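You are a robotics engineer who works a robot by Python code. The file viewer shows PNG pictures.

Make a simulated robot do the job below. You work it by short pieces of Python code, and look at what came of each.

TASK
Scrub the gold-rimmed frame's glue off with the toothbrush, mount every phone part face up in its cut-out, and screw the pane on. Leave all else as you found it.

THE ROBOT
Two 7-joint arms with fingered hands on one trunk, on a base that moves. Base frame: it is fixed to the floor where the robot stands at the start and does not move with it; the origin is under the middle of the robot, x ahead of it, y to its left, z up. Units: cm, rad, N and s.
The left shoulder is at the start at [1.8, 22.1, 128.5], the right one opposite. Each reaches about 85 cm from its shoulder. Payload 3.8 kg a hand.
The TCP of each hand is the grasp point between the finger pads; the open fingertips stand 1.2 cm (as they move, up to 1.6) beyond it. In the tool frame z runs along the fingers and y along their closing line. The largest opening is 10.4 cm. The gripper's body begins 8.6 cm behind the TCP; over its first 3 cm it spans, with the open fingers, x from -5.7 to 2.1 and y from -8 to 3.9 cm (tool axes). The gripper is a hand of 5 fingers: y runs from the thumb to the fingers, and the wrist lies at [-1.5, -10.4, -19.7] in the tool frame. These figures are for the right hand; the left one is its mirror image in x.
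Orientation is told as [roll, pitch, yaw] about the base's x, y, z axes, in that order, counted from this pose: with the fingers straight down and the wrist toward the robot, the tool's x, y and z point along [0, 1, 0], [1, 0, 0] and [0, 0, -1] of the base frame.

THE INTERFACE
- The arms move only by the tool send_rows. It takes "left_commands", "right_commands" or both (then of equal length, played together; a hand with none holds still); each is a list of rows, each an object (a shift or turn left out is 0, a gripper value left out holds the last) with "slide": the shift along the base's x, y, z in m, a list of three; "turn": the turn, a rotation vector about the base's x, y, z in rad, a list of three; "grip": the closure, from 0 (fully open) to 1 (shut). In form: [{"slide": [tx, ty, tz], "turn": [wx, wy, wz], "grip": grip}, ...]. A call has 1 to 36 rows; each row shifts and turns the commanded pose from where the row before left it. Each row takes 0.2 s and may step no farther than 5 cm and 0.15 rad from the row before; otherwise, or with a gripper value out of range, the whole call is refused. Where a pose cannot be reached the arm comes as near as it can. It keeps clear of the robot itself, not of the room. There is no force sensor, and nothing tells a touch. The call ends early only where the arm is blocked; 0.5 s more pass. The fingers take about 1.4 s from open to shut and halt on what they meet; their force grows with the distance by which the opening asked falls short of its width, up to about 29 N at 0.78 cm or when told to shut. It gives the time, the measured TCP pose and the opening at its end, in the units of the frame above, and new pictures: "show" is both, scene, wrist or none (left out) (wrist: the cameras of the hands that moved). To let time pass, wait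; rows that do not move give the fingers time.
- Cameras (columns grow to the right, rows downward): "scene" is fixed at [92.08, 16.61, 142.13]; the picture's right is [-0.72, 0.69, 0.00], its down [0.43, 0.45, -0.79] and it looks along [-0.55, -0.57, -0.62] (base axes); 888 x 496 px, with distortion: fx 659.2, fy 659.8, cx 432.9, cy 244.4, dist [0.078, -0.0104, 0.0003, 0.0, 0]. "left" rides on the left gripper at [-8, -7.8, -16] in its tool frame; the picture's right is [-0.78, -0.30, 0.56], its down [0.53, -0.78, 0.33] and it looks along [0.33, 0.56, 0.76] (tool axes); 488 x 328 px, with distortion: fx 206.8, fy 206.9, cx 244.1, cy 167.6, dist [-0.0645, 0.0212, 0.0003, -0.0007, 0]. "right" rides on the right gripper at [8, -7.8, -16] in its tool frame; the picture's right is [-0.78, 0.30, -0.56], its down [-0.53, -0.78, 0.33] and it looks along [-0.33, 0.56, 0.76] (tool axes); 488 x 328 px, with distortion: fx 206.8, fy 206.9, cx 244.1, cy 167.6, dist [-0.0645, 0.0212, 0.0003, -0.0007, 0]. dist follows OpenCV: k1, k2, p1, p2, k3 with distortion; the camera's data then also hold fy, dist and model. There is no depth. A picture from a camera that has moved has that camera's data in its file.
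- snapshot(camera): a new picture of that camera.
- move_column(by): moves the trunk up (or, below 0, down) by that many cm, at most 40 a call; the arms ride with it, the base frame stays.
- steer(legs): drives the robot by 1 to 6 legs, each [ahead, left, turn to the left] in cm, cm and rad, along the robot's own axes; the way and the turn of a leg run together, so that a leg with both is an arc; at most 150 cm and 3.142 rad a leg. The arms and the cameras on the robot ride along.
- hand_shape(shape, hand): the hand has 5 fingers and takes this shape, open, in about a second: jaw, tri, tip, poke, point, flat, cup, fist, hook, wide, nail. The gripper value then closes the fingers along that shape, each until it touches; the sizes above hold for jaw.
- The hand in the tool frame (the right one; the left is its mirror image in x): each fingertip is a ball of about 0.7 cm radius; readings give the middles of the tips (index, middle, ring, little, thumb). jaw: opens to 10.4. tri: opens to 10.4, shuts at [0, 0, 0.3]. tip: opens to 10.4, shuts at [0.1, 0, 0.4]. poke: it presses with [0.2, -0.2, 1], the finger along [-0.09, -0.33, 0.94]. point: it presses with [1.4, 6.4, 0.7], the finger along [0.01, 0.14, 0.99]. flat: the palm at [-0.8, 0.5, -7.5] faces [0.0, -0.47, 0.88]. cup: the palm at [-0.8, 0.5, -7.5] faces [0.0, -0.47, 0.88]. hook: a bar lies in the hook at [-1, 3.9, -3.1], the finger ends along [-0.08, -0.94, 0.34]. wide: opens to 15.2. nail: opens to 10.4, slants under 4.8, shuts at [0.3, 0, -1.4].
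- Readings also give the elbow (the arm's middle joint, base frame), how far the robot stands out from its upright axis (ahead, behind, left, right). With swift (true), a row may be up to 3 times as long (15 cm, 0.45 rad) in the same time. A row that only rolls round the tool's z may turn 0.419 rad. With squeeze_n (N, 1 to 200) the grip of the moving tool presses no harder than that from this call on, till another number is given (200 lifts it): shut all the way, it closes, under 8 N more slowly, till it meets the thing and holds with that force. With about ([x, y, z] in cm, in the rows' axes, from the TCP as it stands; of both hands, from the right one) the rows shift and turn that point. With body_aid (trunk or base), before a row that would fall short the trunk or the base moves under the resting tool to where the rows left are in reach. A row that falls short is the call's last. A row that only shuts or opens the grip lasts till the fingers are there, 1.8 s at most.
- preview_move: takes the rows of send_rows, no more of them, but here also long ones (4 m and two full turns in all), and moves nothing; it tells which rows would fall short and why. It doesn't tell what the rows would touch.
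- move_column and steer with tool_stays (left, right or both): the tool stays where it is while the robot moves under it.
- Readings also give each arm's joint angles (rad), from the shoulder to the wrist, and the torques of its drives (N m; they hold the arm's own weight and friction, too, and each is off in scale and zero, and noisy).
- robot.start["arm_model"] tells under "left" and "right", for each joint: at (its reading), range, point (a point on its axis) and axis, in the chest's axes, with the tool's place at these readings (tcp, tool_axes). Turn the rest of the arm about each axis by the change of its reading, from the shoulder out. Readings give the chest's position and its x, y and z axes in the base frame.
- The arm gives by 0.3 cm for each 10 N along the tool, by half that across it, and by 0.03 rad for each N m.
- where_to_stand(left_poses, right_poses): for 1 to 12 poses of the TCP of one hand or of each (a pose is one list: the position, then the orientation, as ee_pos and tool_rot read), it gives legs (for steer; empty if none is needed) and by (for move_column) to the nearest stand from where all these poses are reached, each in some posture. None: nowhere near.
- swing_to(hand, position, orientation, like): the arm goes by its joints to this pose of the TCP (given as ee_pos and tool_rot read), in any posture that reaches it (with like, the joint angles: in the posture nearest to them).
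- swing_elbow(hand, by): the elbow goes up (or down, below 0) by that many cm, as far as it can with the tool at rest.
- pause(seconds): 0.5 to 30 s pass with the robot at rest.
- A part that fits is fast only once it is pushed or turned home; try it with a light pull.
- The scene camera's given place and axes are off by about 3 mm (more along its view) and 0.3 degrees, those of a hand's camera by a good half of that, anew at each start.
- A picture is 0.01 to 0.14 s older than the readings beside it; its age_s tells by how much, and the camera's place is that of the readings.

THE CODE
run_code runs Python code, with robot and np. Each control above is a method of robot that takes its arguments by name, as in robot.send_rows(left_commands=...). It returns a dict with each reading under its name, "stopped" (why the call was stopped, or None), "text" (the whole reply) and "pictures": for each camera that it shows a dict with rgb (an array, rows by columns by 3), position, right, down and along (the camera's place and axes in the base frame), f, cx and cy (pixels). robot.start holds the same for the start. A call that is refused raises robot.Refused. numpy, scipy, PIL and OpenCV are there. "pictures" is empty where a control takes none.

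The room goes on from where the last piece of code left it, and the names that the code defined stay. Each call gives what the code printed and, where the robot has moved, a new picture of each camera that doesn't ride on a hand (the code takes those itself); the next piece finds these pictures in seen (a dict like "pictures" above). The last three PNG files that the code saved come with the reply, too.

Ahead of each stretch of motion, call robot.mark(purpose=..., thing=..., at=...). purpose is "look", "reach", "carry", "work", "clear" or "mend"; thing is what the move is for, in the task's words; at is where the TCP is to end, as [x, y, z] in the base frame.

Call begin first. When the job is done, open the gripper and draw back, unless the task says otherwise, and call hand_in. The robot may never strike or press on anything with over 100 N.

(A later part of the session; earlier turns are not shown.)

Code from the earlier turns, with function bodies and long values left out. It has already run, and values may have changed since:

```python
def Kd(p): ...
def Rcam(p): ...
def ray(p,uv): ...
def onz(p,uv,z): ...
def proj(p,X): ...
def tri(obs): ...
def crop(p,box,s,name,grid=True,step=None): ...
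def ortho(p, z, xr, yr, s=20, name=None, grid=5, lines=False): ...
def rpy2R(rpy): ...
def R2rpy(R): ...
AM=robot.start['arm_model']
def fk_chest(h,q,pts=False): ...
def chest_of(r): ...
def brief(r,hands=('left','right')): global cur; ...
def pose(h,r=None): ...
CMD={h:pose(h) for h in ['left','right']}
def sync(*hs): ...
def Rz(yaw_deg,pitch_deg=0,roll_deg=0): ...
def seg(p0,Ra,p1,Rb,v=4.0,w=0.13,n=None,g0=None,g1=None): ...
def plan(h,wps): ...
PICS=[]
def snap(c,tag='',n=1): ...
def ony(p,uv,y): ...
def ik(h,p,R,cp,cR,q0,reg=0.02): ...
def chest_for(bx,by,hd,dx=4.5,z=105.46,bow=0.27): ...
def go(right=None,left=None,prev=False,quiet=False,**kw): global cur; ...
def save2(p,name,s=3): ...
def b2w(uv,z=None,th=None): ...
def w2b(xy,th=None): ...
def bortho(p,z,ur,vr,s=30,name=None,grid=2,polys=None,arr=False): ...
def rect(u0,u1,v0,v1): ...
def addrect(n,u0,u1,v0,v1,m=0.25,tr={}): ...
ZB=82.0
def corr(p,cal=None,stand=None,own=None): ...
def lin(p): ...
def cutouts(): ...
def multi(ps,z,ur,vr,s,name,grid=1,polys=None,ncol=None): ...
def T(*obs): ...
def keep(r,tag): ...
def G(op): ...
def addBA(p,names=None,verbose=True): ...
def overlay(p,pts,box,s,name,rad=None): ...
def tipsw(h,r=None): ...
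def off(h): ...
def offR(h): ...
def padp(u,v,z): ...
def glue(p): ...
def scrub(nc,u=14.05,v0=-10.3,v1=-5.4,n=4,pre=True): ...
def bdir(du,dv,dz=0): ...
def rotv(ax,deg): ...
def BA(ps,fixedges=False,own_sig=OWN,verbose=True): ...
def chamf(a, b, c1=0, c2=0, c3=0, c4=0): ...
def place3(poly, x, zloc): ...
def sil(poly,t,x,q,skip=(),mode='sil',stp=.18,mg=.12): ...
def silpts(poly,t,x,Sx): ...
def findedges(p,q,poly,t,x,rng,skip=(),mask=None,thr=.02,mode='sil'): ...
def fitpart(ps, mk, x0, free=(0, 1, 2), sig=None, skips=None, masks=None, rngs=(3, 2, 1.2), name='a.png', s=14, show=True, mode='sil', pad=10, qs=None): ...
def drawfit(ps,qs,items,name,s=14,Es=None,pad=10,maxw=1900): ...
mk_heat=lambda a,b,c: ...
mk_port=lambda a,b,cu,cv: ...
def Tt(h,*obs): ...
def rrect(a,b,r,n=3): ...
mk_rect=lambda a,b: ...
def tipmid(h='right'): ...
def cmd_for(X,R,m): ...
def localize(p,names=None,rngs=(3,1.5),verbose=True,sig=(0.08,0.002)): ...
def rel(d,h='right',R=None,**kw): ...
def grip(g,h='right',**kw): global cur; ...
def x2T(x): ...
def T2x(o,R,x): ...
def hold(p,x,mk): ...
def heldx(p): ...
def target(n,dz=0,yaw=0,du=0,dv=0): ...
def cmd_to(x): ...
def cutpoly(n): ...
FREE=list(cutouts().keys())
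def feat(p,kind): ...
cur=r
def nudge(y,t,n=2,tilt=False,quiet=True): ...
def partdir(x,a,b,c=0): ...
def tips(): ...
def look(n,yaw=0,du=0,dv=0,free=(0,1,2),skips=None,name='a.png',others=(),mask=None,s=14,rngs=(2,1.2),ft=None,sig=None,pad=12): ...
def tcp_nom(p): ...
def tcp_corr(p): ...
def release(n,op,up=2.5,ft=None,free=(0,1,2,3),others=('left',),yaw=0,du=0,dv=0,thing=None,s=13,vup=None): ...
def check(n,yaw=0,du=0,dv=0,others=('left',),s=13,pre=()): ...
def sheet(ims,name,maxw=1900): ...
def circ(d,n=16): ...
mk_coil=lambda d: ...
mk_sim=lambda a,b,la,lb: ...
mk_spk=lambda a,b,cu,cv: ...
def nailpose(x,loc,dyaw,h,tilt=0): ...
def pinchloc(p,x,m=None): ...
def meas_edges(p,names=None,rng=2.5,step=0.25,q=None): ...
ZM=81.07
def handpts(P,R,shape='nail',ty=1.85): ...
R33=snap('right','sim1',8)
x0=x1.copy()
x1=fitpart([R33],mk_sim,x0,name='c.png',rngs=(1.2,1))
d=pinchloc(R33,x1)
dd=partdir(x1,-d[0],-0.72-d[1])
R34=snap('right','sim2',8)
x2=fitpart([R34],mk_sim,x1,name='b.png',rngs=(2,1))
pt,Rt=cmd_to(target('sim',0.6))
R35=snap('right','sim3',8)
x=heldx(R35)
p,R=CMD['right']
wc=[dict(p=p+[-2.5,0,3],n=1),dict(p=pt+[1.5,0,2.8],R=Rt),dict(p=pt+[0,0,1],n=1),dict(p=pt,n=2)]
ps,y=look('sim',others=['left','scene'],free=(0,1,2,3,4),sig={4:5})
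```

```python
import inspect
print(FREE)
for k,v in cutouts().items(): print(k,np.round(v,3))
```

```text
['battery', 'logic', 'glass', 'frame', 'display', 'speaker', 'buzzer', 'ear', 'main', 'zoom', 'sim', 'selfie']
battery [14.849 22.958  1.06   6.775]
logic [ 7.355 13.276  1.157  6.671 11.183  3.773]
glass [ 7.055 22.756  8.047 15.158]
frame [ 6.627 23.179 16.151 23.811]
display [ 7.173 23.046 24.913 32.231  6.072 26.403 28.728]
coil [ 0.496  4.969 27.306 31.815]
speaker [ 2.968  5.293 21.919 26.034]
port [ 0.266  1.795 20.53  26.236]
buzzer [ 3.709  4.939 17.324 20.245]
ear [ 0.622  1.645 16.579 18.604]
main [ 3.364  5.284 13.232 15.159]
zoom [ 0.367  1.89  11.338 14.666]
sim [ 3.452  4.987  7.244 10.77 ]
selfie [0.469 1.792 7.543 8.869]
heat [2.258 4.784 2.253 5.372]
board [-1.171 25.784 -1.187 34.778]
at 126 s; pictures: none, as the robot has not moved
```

```python
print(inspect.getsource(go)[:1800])
print(np.round(y,3)); 
y[2]=1.0
hold(ps[0],y,mk_sim)
robot.mark(purpose='carry',thing='SIM',at=list(map(float,pose('right')[0]+[0,0,-.45])))
nudge(y,target('sim',0.06),n=3)
ps,y=look('sim',others=['left'])
```

```text
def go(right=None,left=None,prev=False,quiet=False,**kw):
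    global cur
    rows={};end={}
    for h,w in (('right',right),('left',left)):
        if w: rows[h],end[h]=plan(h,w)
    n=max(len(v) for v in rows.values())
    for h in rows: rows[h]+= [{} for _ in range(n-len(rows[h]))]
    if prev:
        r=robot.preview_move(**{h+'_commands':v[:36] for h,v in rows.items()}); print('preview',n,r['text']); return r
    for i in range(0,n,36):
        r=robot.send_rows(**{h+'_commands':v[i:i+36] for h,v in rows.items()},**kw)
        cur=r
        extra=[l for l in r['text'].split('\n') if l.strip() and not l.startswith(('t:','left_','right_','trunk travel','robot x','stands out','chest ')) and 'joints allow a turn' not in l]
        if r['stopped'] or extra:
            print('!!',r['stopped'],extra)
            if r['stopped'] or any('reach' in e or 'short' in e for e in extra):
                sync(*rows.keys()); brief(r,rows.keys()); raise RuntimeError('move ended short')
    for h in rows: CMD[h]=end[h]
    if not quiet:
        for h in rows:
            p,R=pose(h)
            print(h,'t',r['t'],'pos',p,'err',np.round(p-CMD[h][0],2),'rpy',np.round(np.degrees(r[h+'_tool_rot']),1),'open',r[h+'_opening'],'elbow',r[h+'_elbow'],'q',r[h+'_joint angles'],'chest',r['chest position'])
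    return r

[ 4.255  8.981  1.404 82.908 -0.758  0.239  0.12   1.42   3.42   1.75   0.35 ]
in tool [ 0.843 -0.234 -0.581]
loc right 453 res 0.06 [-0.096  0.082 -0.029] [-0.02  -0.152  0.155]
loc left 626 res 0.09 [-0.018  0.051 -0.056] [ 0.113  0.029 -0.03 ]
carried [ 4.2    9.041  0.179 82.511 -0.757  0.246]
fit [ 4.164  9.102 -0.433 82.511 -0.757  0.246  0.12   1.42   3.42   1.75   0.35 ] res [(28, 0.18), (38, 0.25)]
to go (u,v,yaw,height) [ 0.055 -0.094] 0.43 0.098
at 127 s; pictures: scene, a.png
```

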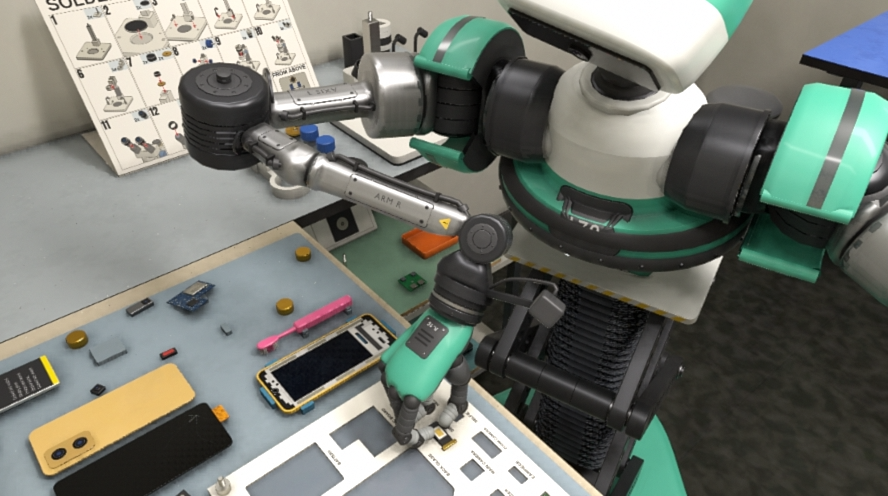

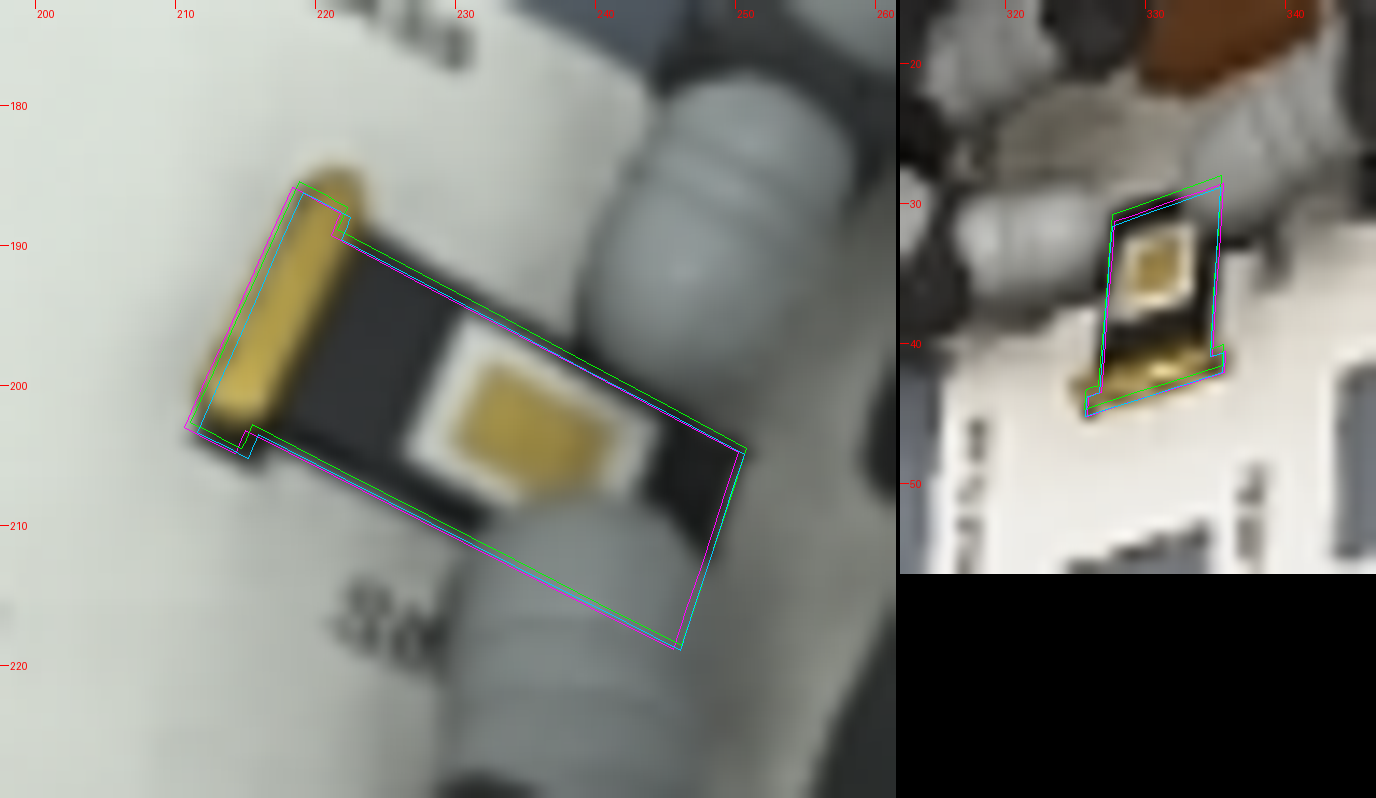

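```python
t=target('sim',0)
pl=w2b(place3(mk_sim(*t[7:]),t,0)[0])
multi([PICS[63],PICS[70],PICS[72],PICS[78],ps[0],ps[1]],ZB,(2.5,6),(6.5,11.5),110,'a.png',polys=[pl],ncol=3)
```

```text
at 127 s; pictures: a.png
```

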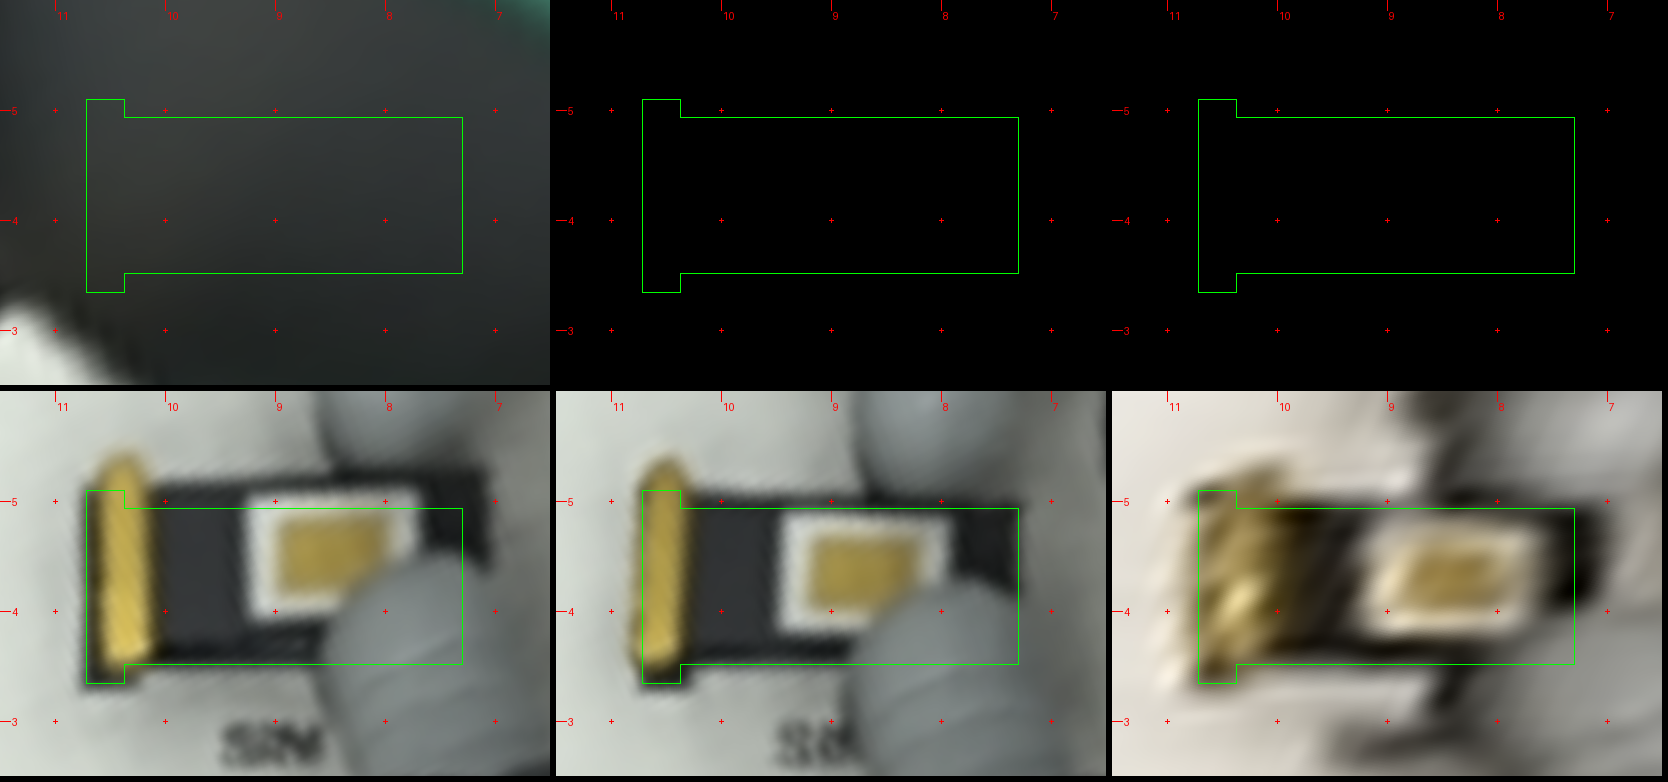

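```python
multi([PICS[48],PICS[50],PICS[52],PICS[47],PICS[73],PICS[38]],ZB,(2.5,6),(6.5,11.5),110,'a.png',polys=[pl],ncol=3)
ims=[crop(PICS[i],(200,170,265,230),9,'/tmp/_t.bmp') for i in (74,76,77,78)]+[crop(ps[0],(200,170,265,230),9,'/tmp/_t.bmp')]
sheet(ims,'b.png')
```

```text
at 127 s; pictures: a.png, b.png
```

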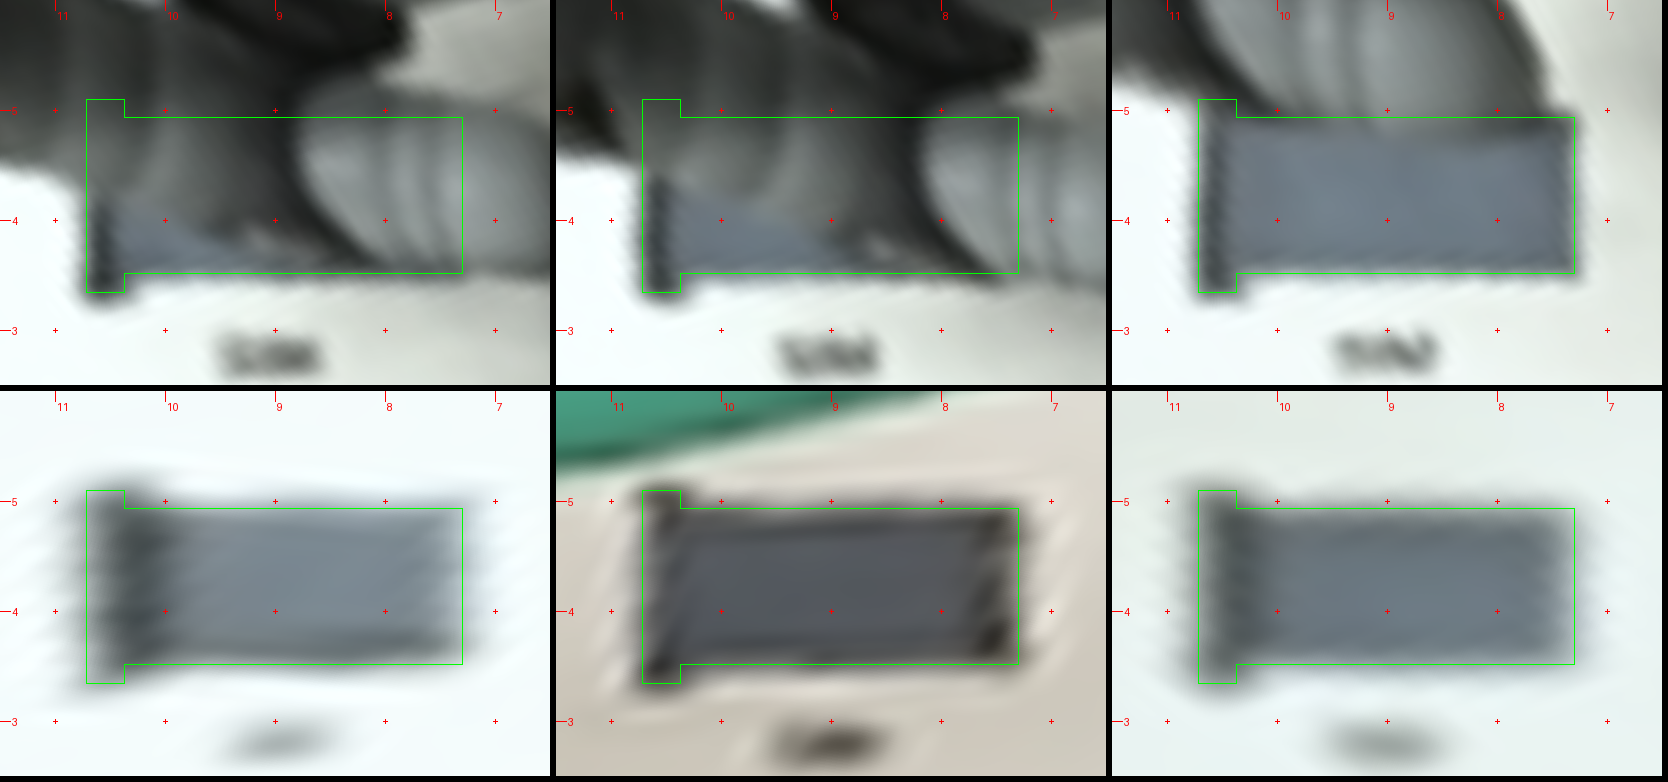

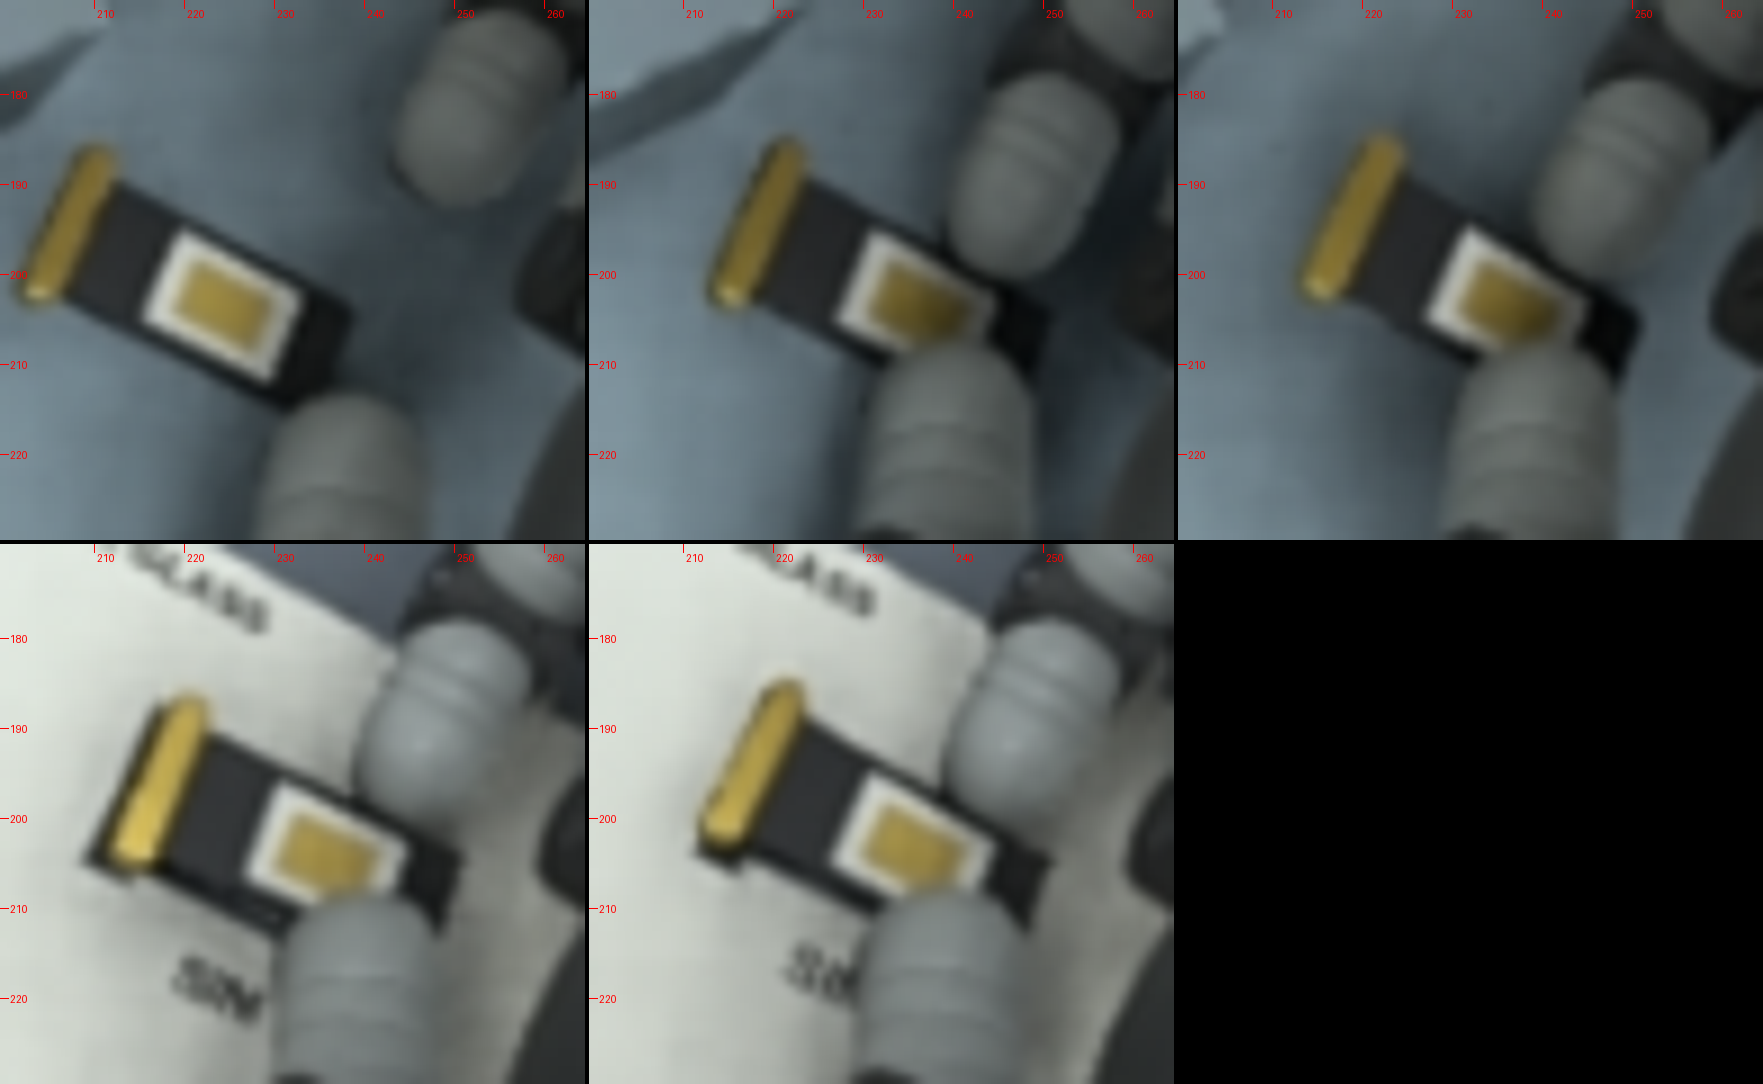

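```python
p76=PICS[76]
Rc76=Rcam(corr(p76)).T
# back-project estimate: SIM lying on mat in 76
xg0=heldx(p76);print(np.round(xg0,3))
xg0[3]=ZM;xg0[4:6]=0
x76=fitpart([p76],mk_sim,xg0,free=(0,1,2),show=False)
x74=fitpart([PICS[74],PICS[75]],mk_sim,x76,free=(0,1,2,6,7,8,9,10),show=True,name='a.png')
def carry(pa,x,pb):
    qa,qb=corr(pa),corr(pb);o,R=x2T(x);A=Rcam(qa).T;B=Rcam(qb).T
    return T2x(qb['position']+B@(A.T@(o-qa['position'])),B@A.T@R,x)
xn=carry(p76,x76,ps[0]);print('now if as in 76',np.round(xn,3))
# lip alone
mk_lip=lambda a,b: rrect(a,b,b*.45,2)
def lipx(x):
    o,R=x2T(x);l=np.r_[x[:6],.25,1.8,.32];l[:2]=w2b(o+R@[0,1.56,0]);return l
l74=fitpart([feat(PICS[74],'rb'),feat(PICS[75],'rb')],mk_lip,lipx(x74),free=(0,1,2,6,7,8),name='b.png')
o,R=x2T(x74);print('lip in part',R.T@(x2T(l74)[0]-o))
ln=lipx(xn);ln[6:]=l74[6:];ln[3]=ZB
ln=fitpart([feat(ps[0],'rb'),feat(ps[1],'rb')],mk_lip,ln,free=(0,1,2,3),name='c.png')
```

```text
[ 35.704   2.651 -55.003  81.056  -0.455  -0.006   0.12    1.42    3.42    1.75    0.35 ]
fit [ 35.744   2.623 -56.427  81.07    0.      0.      0.12    1.42    3.42    1.75    0.35 ] res [(34, 0.14)]
fit [ 35.72    2.701 -55.419  81.07    0.      0.      0.155   0.983   3.409   1.843   0.392] res [(36, 0.06), (41, 0.34)]
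now if as in 76 [ 4.246  9.059 -1.245 82.524 -0.308  0.244  0.12   1.42   3.42   1.75   0.35 ]
fit [ 36.915   3.524 -54.684  81.07    0.      0.      0.241   1.8     0.353] res [(11, 0.01), (4, 0.49)]
lip in part [0.001 1.451 0.   ]
fit [ 4.283 10.585 -2.194 82.499 -0.308  0.244  0.241  1.8    0.353] res [(12, 0.05), (12, 0.19)]
at 127 s; pictures: a.png, b.png, c.png
```

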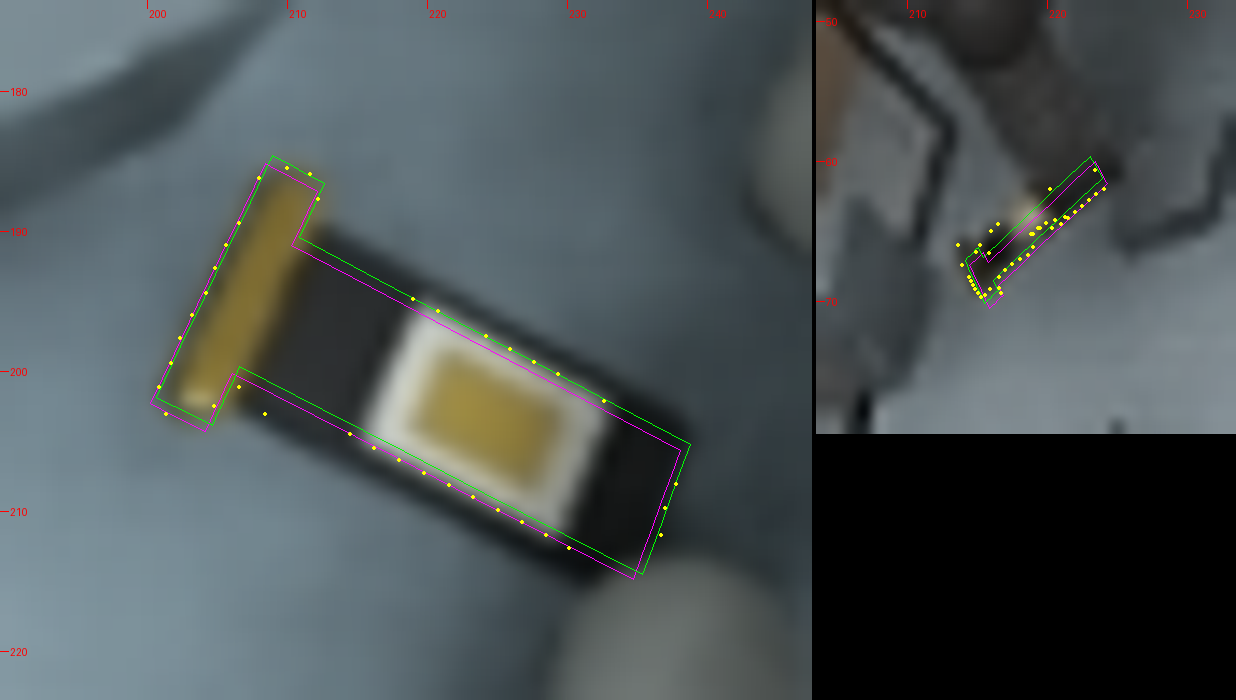

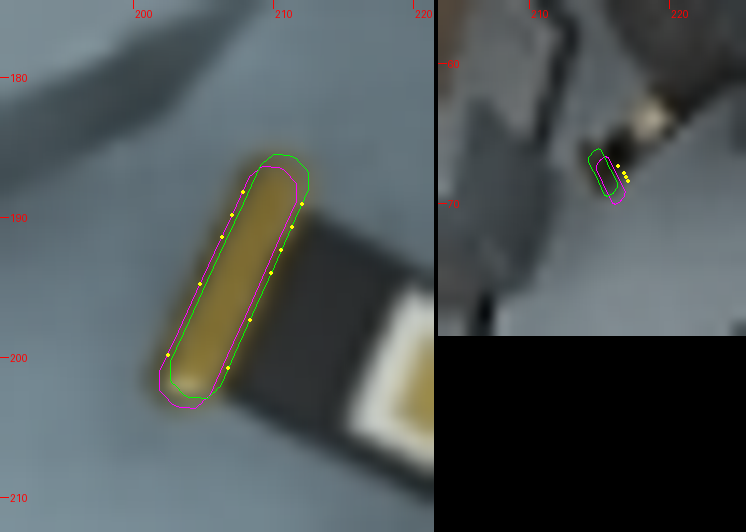

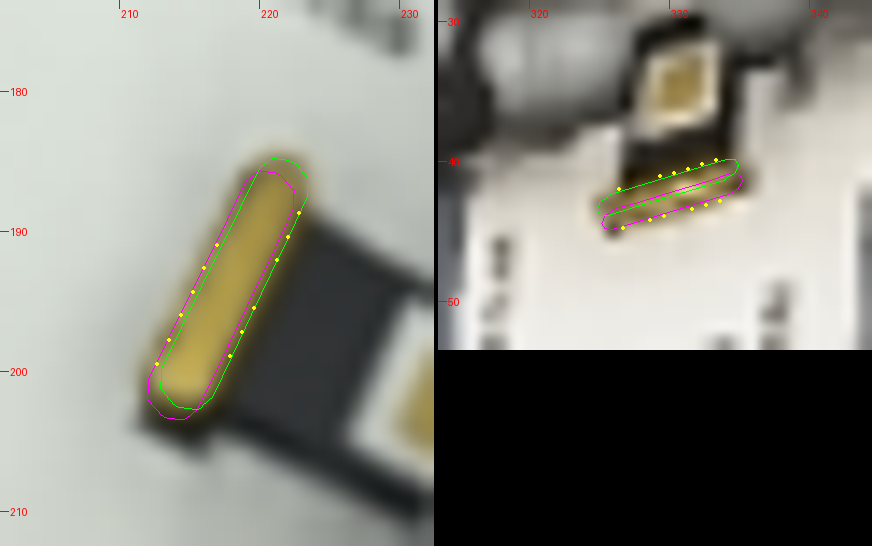

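```python
y=xn.copy();y[2]=-1.5
hold(ps[0],y,mk_sim)
nudge(y,target('sim',0.04,dv=-0.01),n=2)
ps,y=look('sim',others=['left'])
xn=heldx(ps[0])
ln=lipx(xn);ln[6:]=l74[6:]
ln=fitpart([feat(ps[0],'rb'),feat(ps[1],'rb')],mk_lip,ln,free=(0,1,2,3),name='c.png')
```

```text
in tool [ 0.862 -0.188 -0.592]
loc right 455 res 0.06 [-0.036  0.13  -0.054] [ 0.02  -0.083 -0.195]
loc left 624 res 0.09 [-0.006  0.045 -0.059] [ 0.109  0.037 -0.028]
carried [ 4.22   8.997 -0.152 82.436 -0.345  0.235]
fit [ 4.197  9.06  -0.738 82.436 -0.345  0.235  0.12   1.42   3.42   1.75   0.35 ] res [(30, 0.11), (37, 0.21)]
to go (u,v,yaw,height) [ 0.022 -0.052] 0.74 0.023
fit [ 4.224 10.524 -2.469 82.44  -0.345  0.235  0.241  1.8    0.353] res [(14, 0.06), (10, 0.19)]
at 128 s; pictures: scene, a.png, c.png
```

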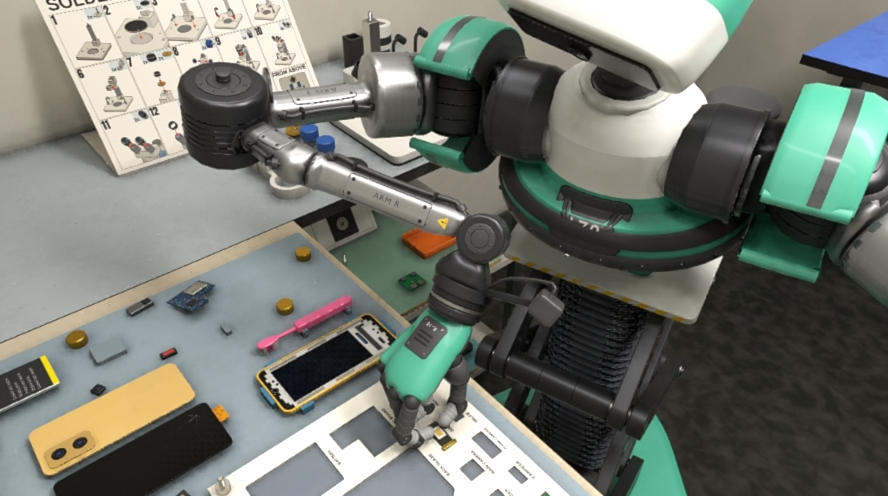

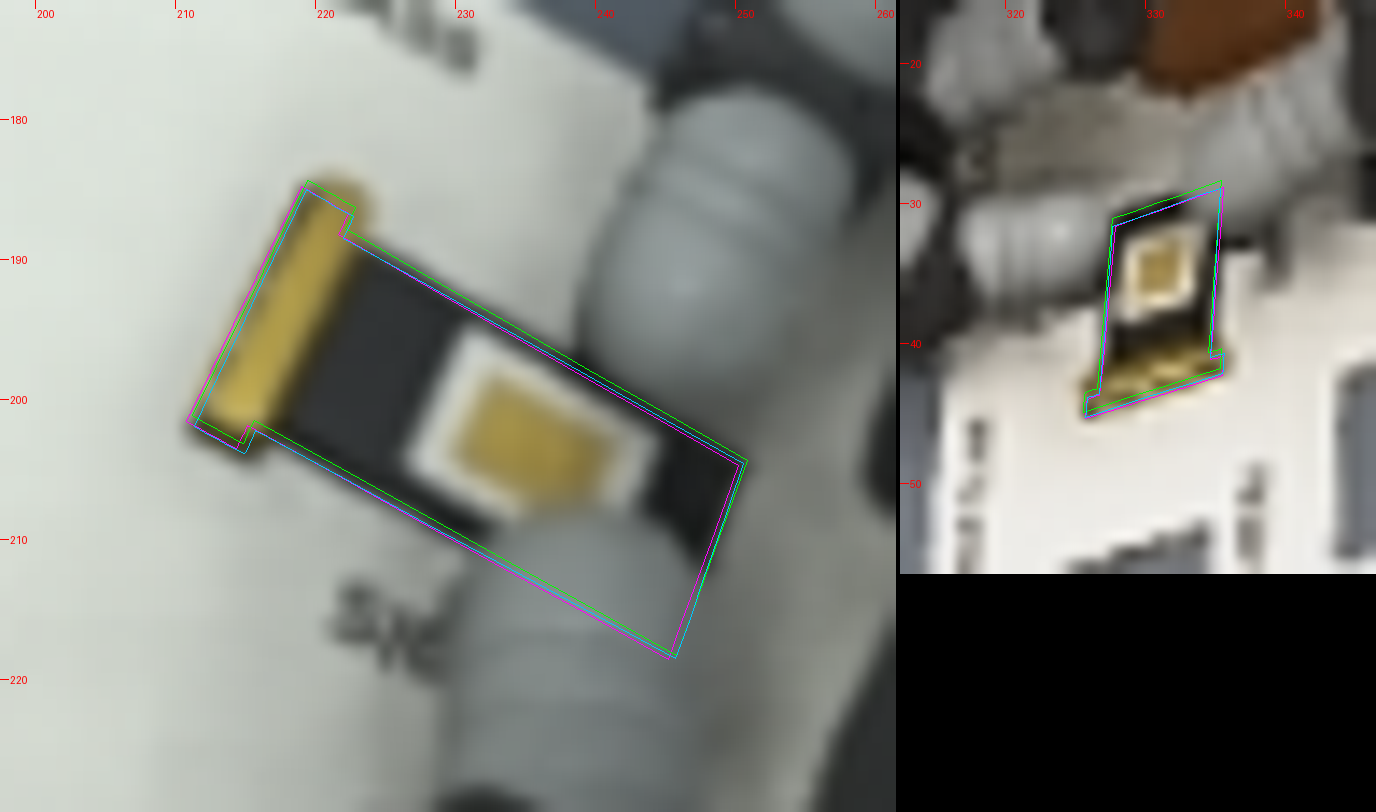

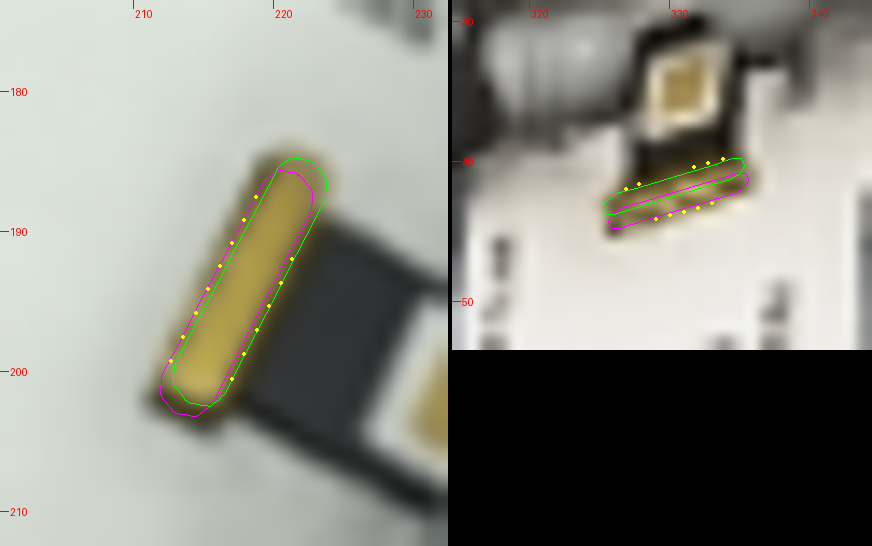

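```python
pp=release('sim',2.2,thing='SIM')
lt=lipx(target('sim',-0.2));lt[6:]=l74[6:]
ln=fitpart([feat(pp[1],'rb'),feat(pp[2],'rb'),feat(pp[0],'rb')],mk_lip,lt,free=(0,1,3),name='c.png')
```

```text
grip 129.6 open 2.32 [0.32, 1.76, -1.47] [-0.78, -0.41, -4.86] [0.23, -1.93, -1.53] pos [61.38, -15.22, 81.67] None
fit [ 4.22  10.491  0.    82.221  0.     0.     0.241  1.8    0.353] res [(13, 0.08), (15, 0.13), (12, 0.09)]
at 131 s; pictures: scene, b.png, c.png
```

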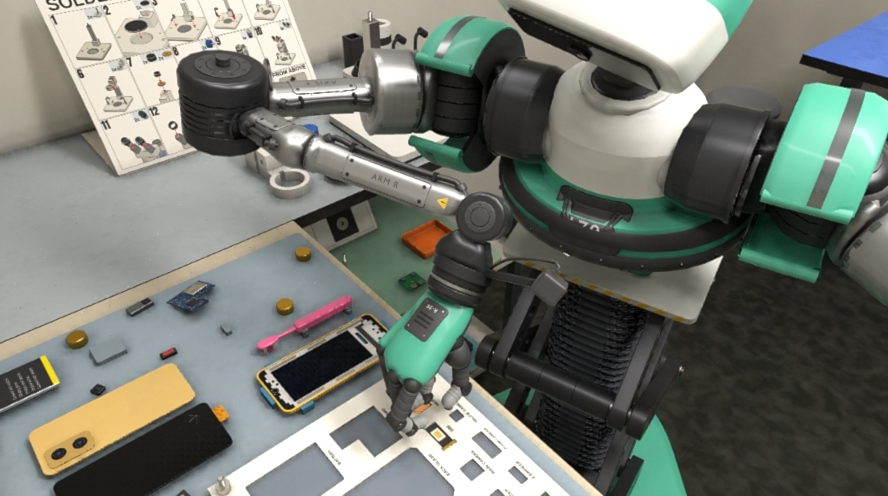

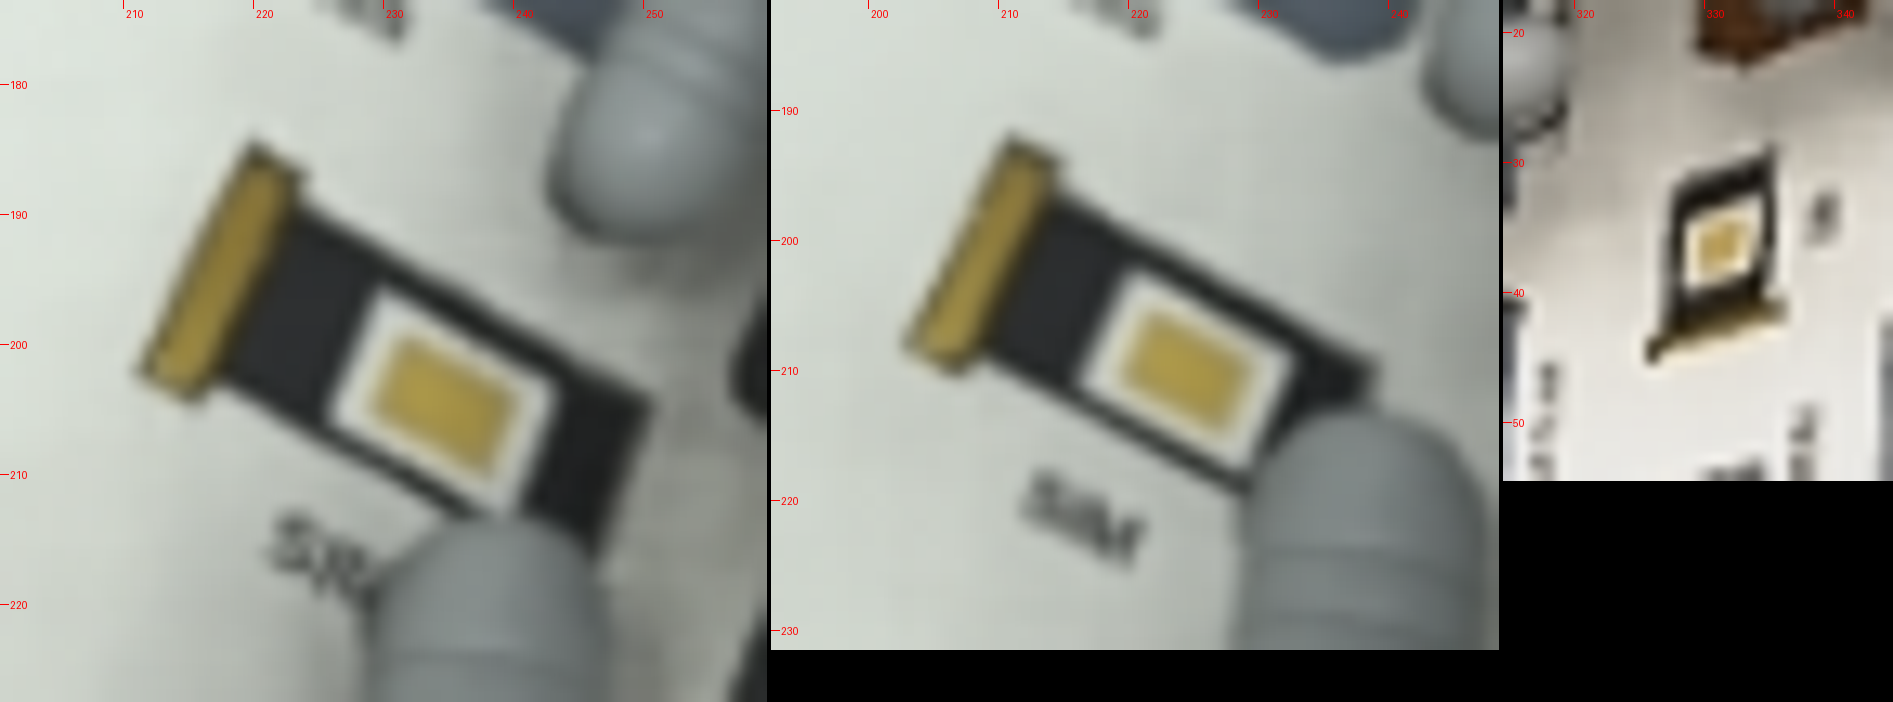

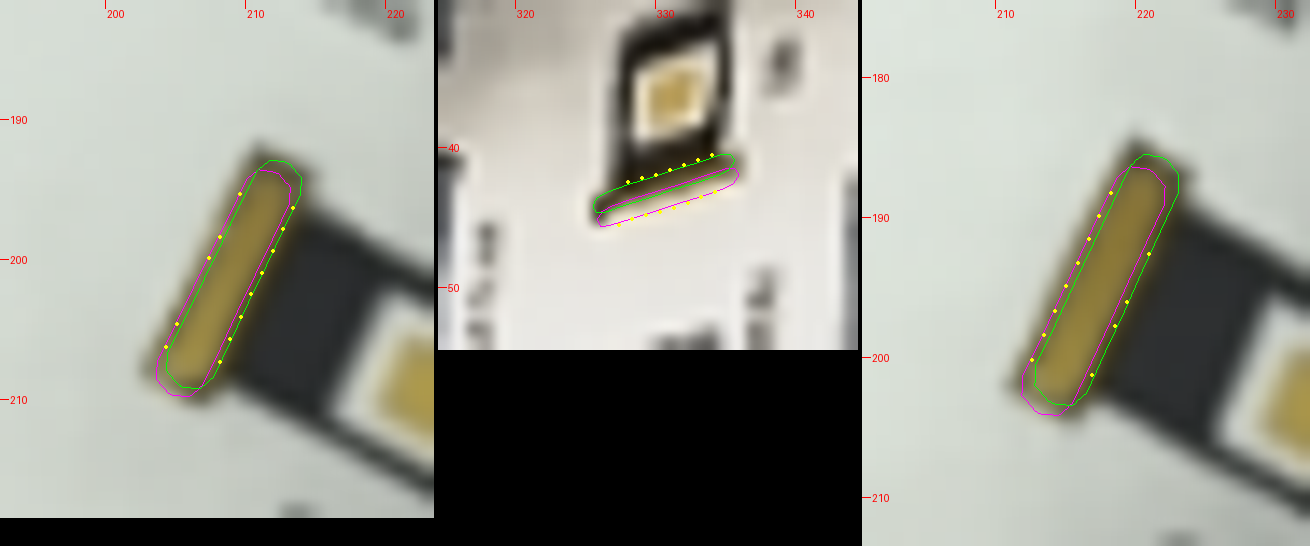

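```python
FREE.remove('sim')
S20=snap('scene','after sim',8)
best=[]
for i,p in enumerate(PICS):
    if p['cam']=='scene': continue
    q=corr(p);X=b2w([21,-32.3],ZM+.4);uv=proj(q,X)
    if 10<uv[0]<478 and 10<uv[1]<318: best.append((round(float(np.linalg.norm(X-q['position'])),1),i,p['cam'],p['tag'],np.round(uv)))
for b in sorted(best,key=lambda b:b[0])[:12]: print(b)
ids=[b[1] for b in sorted(best,key=lambda b:b[0])[:3]]
multi([S20]+[PICS[i] for i in ids],ZM+.4,(10,33),(-37,-18),34,'a.png',grid=2,ncol=4)
```

```text
(30.7, 39, 'right', 'preheat', array([305., 310.]))
(42.0, 7, 'right', 'stand', array([256., 258.]))
(48.7, 74, 'right', 'sim1', array([411., 183.]))
(48.7, 76, 'right', 'sim2', array([420., 183.]))
(48.7, 77, 'right', 'sim3', array([404., 183.]))
(54.8, 83, 'right', 'look sim', array([445., 228.]))
(54.8, 85, 'right', 'rel sim', array([446., 229.]))
(54.9, 78, 'right', 'look sim', array([442., 227.]))
(54.9, 81, 'right', 'look sim', array([443., 223.]))
(55.6, 86, 'right', 'done sim', array([431., 231.]))
(60.7, 5, 'right', 'col', array([307., 158.]))
(68.8, 2, 'right', 'start', array([310., 120.]))
at 131 s; pictures: none, as the robot has not moved
```

```python
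multi([S20,PICS[7],PICS[74]],ZM+.4,(10,33),(-37,-18),30,'a.png',grid=2,ncol=3)
crop(S20,(0,270,260,420),7,'b.png')
```

```text
at 131 s; pictures: a.png, b.png
```

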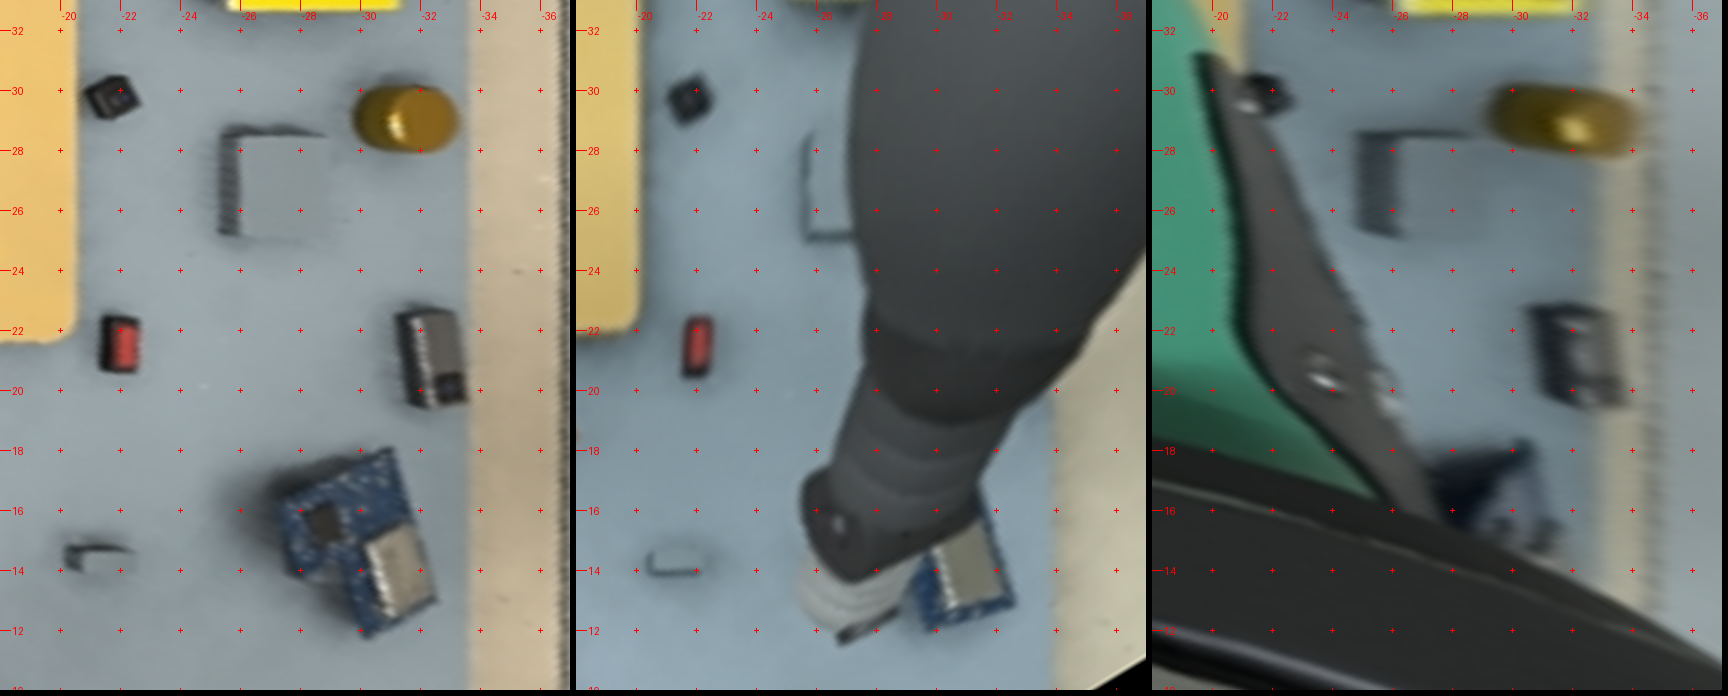

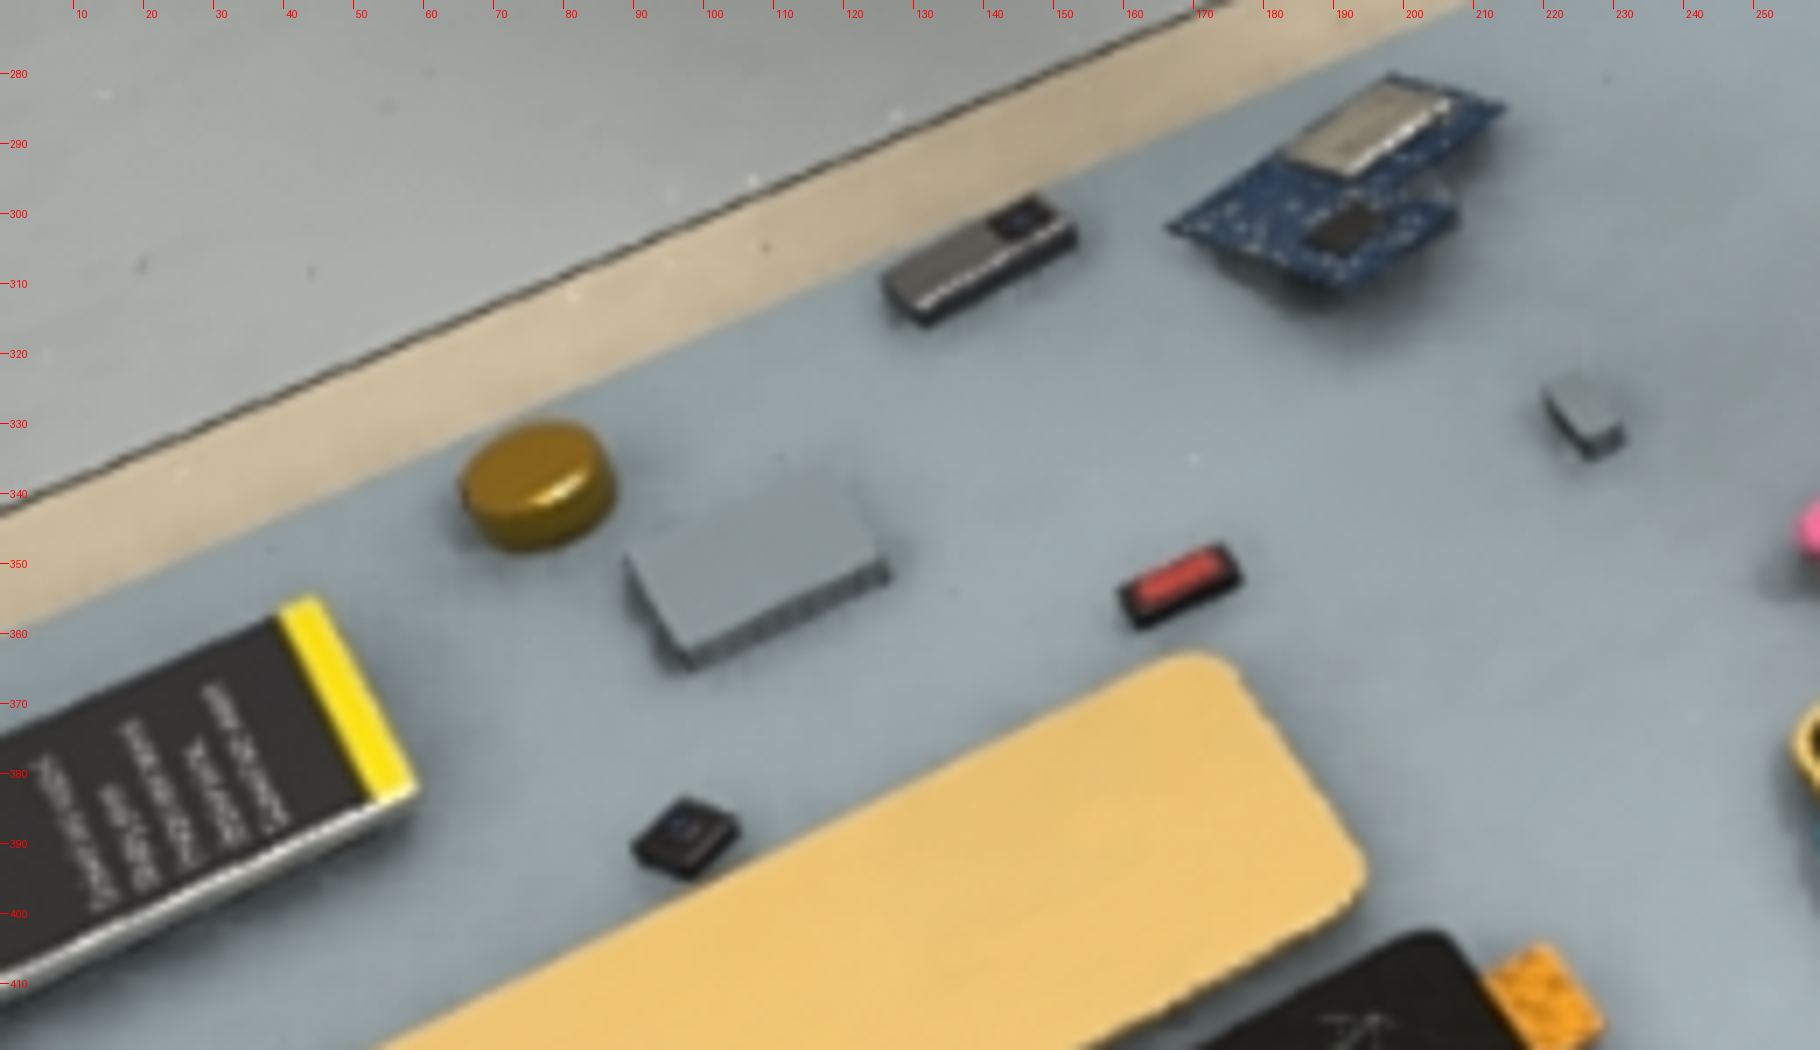

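```python
xz=fitpart([S20,PICS[74],PICS[83]],mk_rect,[21.1,-32.1,98,ZM,0,0,.55,1.40,3.2],free=(0,1,2,6,7,8),rngs=(3,2,1.2),sig={6:.15,7:.05,8:.05})
P,R=nailpose(xz,[0,0],0,1.5);print(P,np.degrees(R2rpy(R)) if 'R2rpy' in globals() else '')
handpts(P,R)
cp,cR=chest_of(cur);q0=np.array(cur['right_joint angles'])
q,e=ik('right',P,R,cp,cR,q0);print(q0,q,e)
print(AM['right']['range'])
print('elbow',cp+cR@fk_chest('right',q,True)[2][3])
```

```text
fit [ 21.026 -32.528  98.295  81.07    0.      0.      0.544   1.412   3.192] res [(37, 0.07), (45, 0.12), (2, 0.19)]
[ 75.125 -56.908  81.98 ] [ 0.     0.    94.253]
   cam [ 13.9 -41.9] z 99.0 r 2.4
   corner+ [ 18.3 -28.8] z 90.6 r 0.0
   corner- [ 26.  -27.6] z 90.6 r 0.0
   heel- [ 27.7 -39.4] z 93.6 r 0.0
   heel+ [ 20.  -40.5] z 93.6 r 0.0
   wrist [ 23.9 -42.4] z 101.7 r 5.0
   cuff [ 23.3 -38. ] z 96.5 r 4.5
   little [ 25.5 -28.6] z 86.5 r 0.8
   PIP [ 19.6 -27.3] z 86.1 r 0.8
   DIP [ 20.3 -28.7] z 83.7 r 0.8
   IP [ 21.6 -36.4] z 84.0 r 0.8
[ 2.033  0.689 -1.758  2.435  1.    -1.618  2.103] [ 1.939  1.544 -1.755  1.379  2.238 -1.497 -1.61 ] 0.00013646991421693638
[[-1.15192, 2.96706], [-0.40143, 2.56563], [-2.56563, 2.56563], [0.03491, 2.51327], [-2.86234, 2.86234], [-2.00713, 2.00713], [-3.00197, 3.00197]]
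elbow [ 44.566 -67.106 104.348]
at 131 s; pictures: a.png
```

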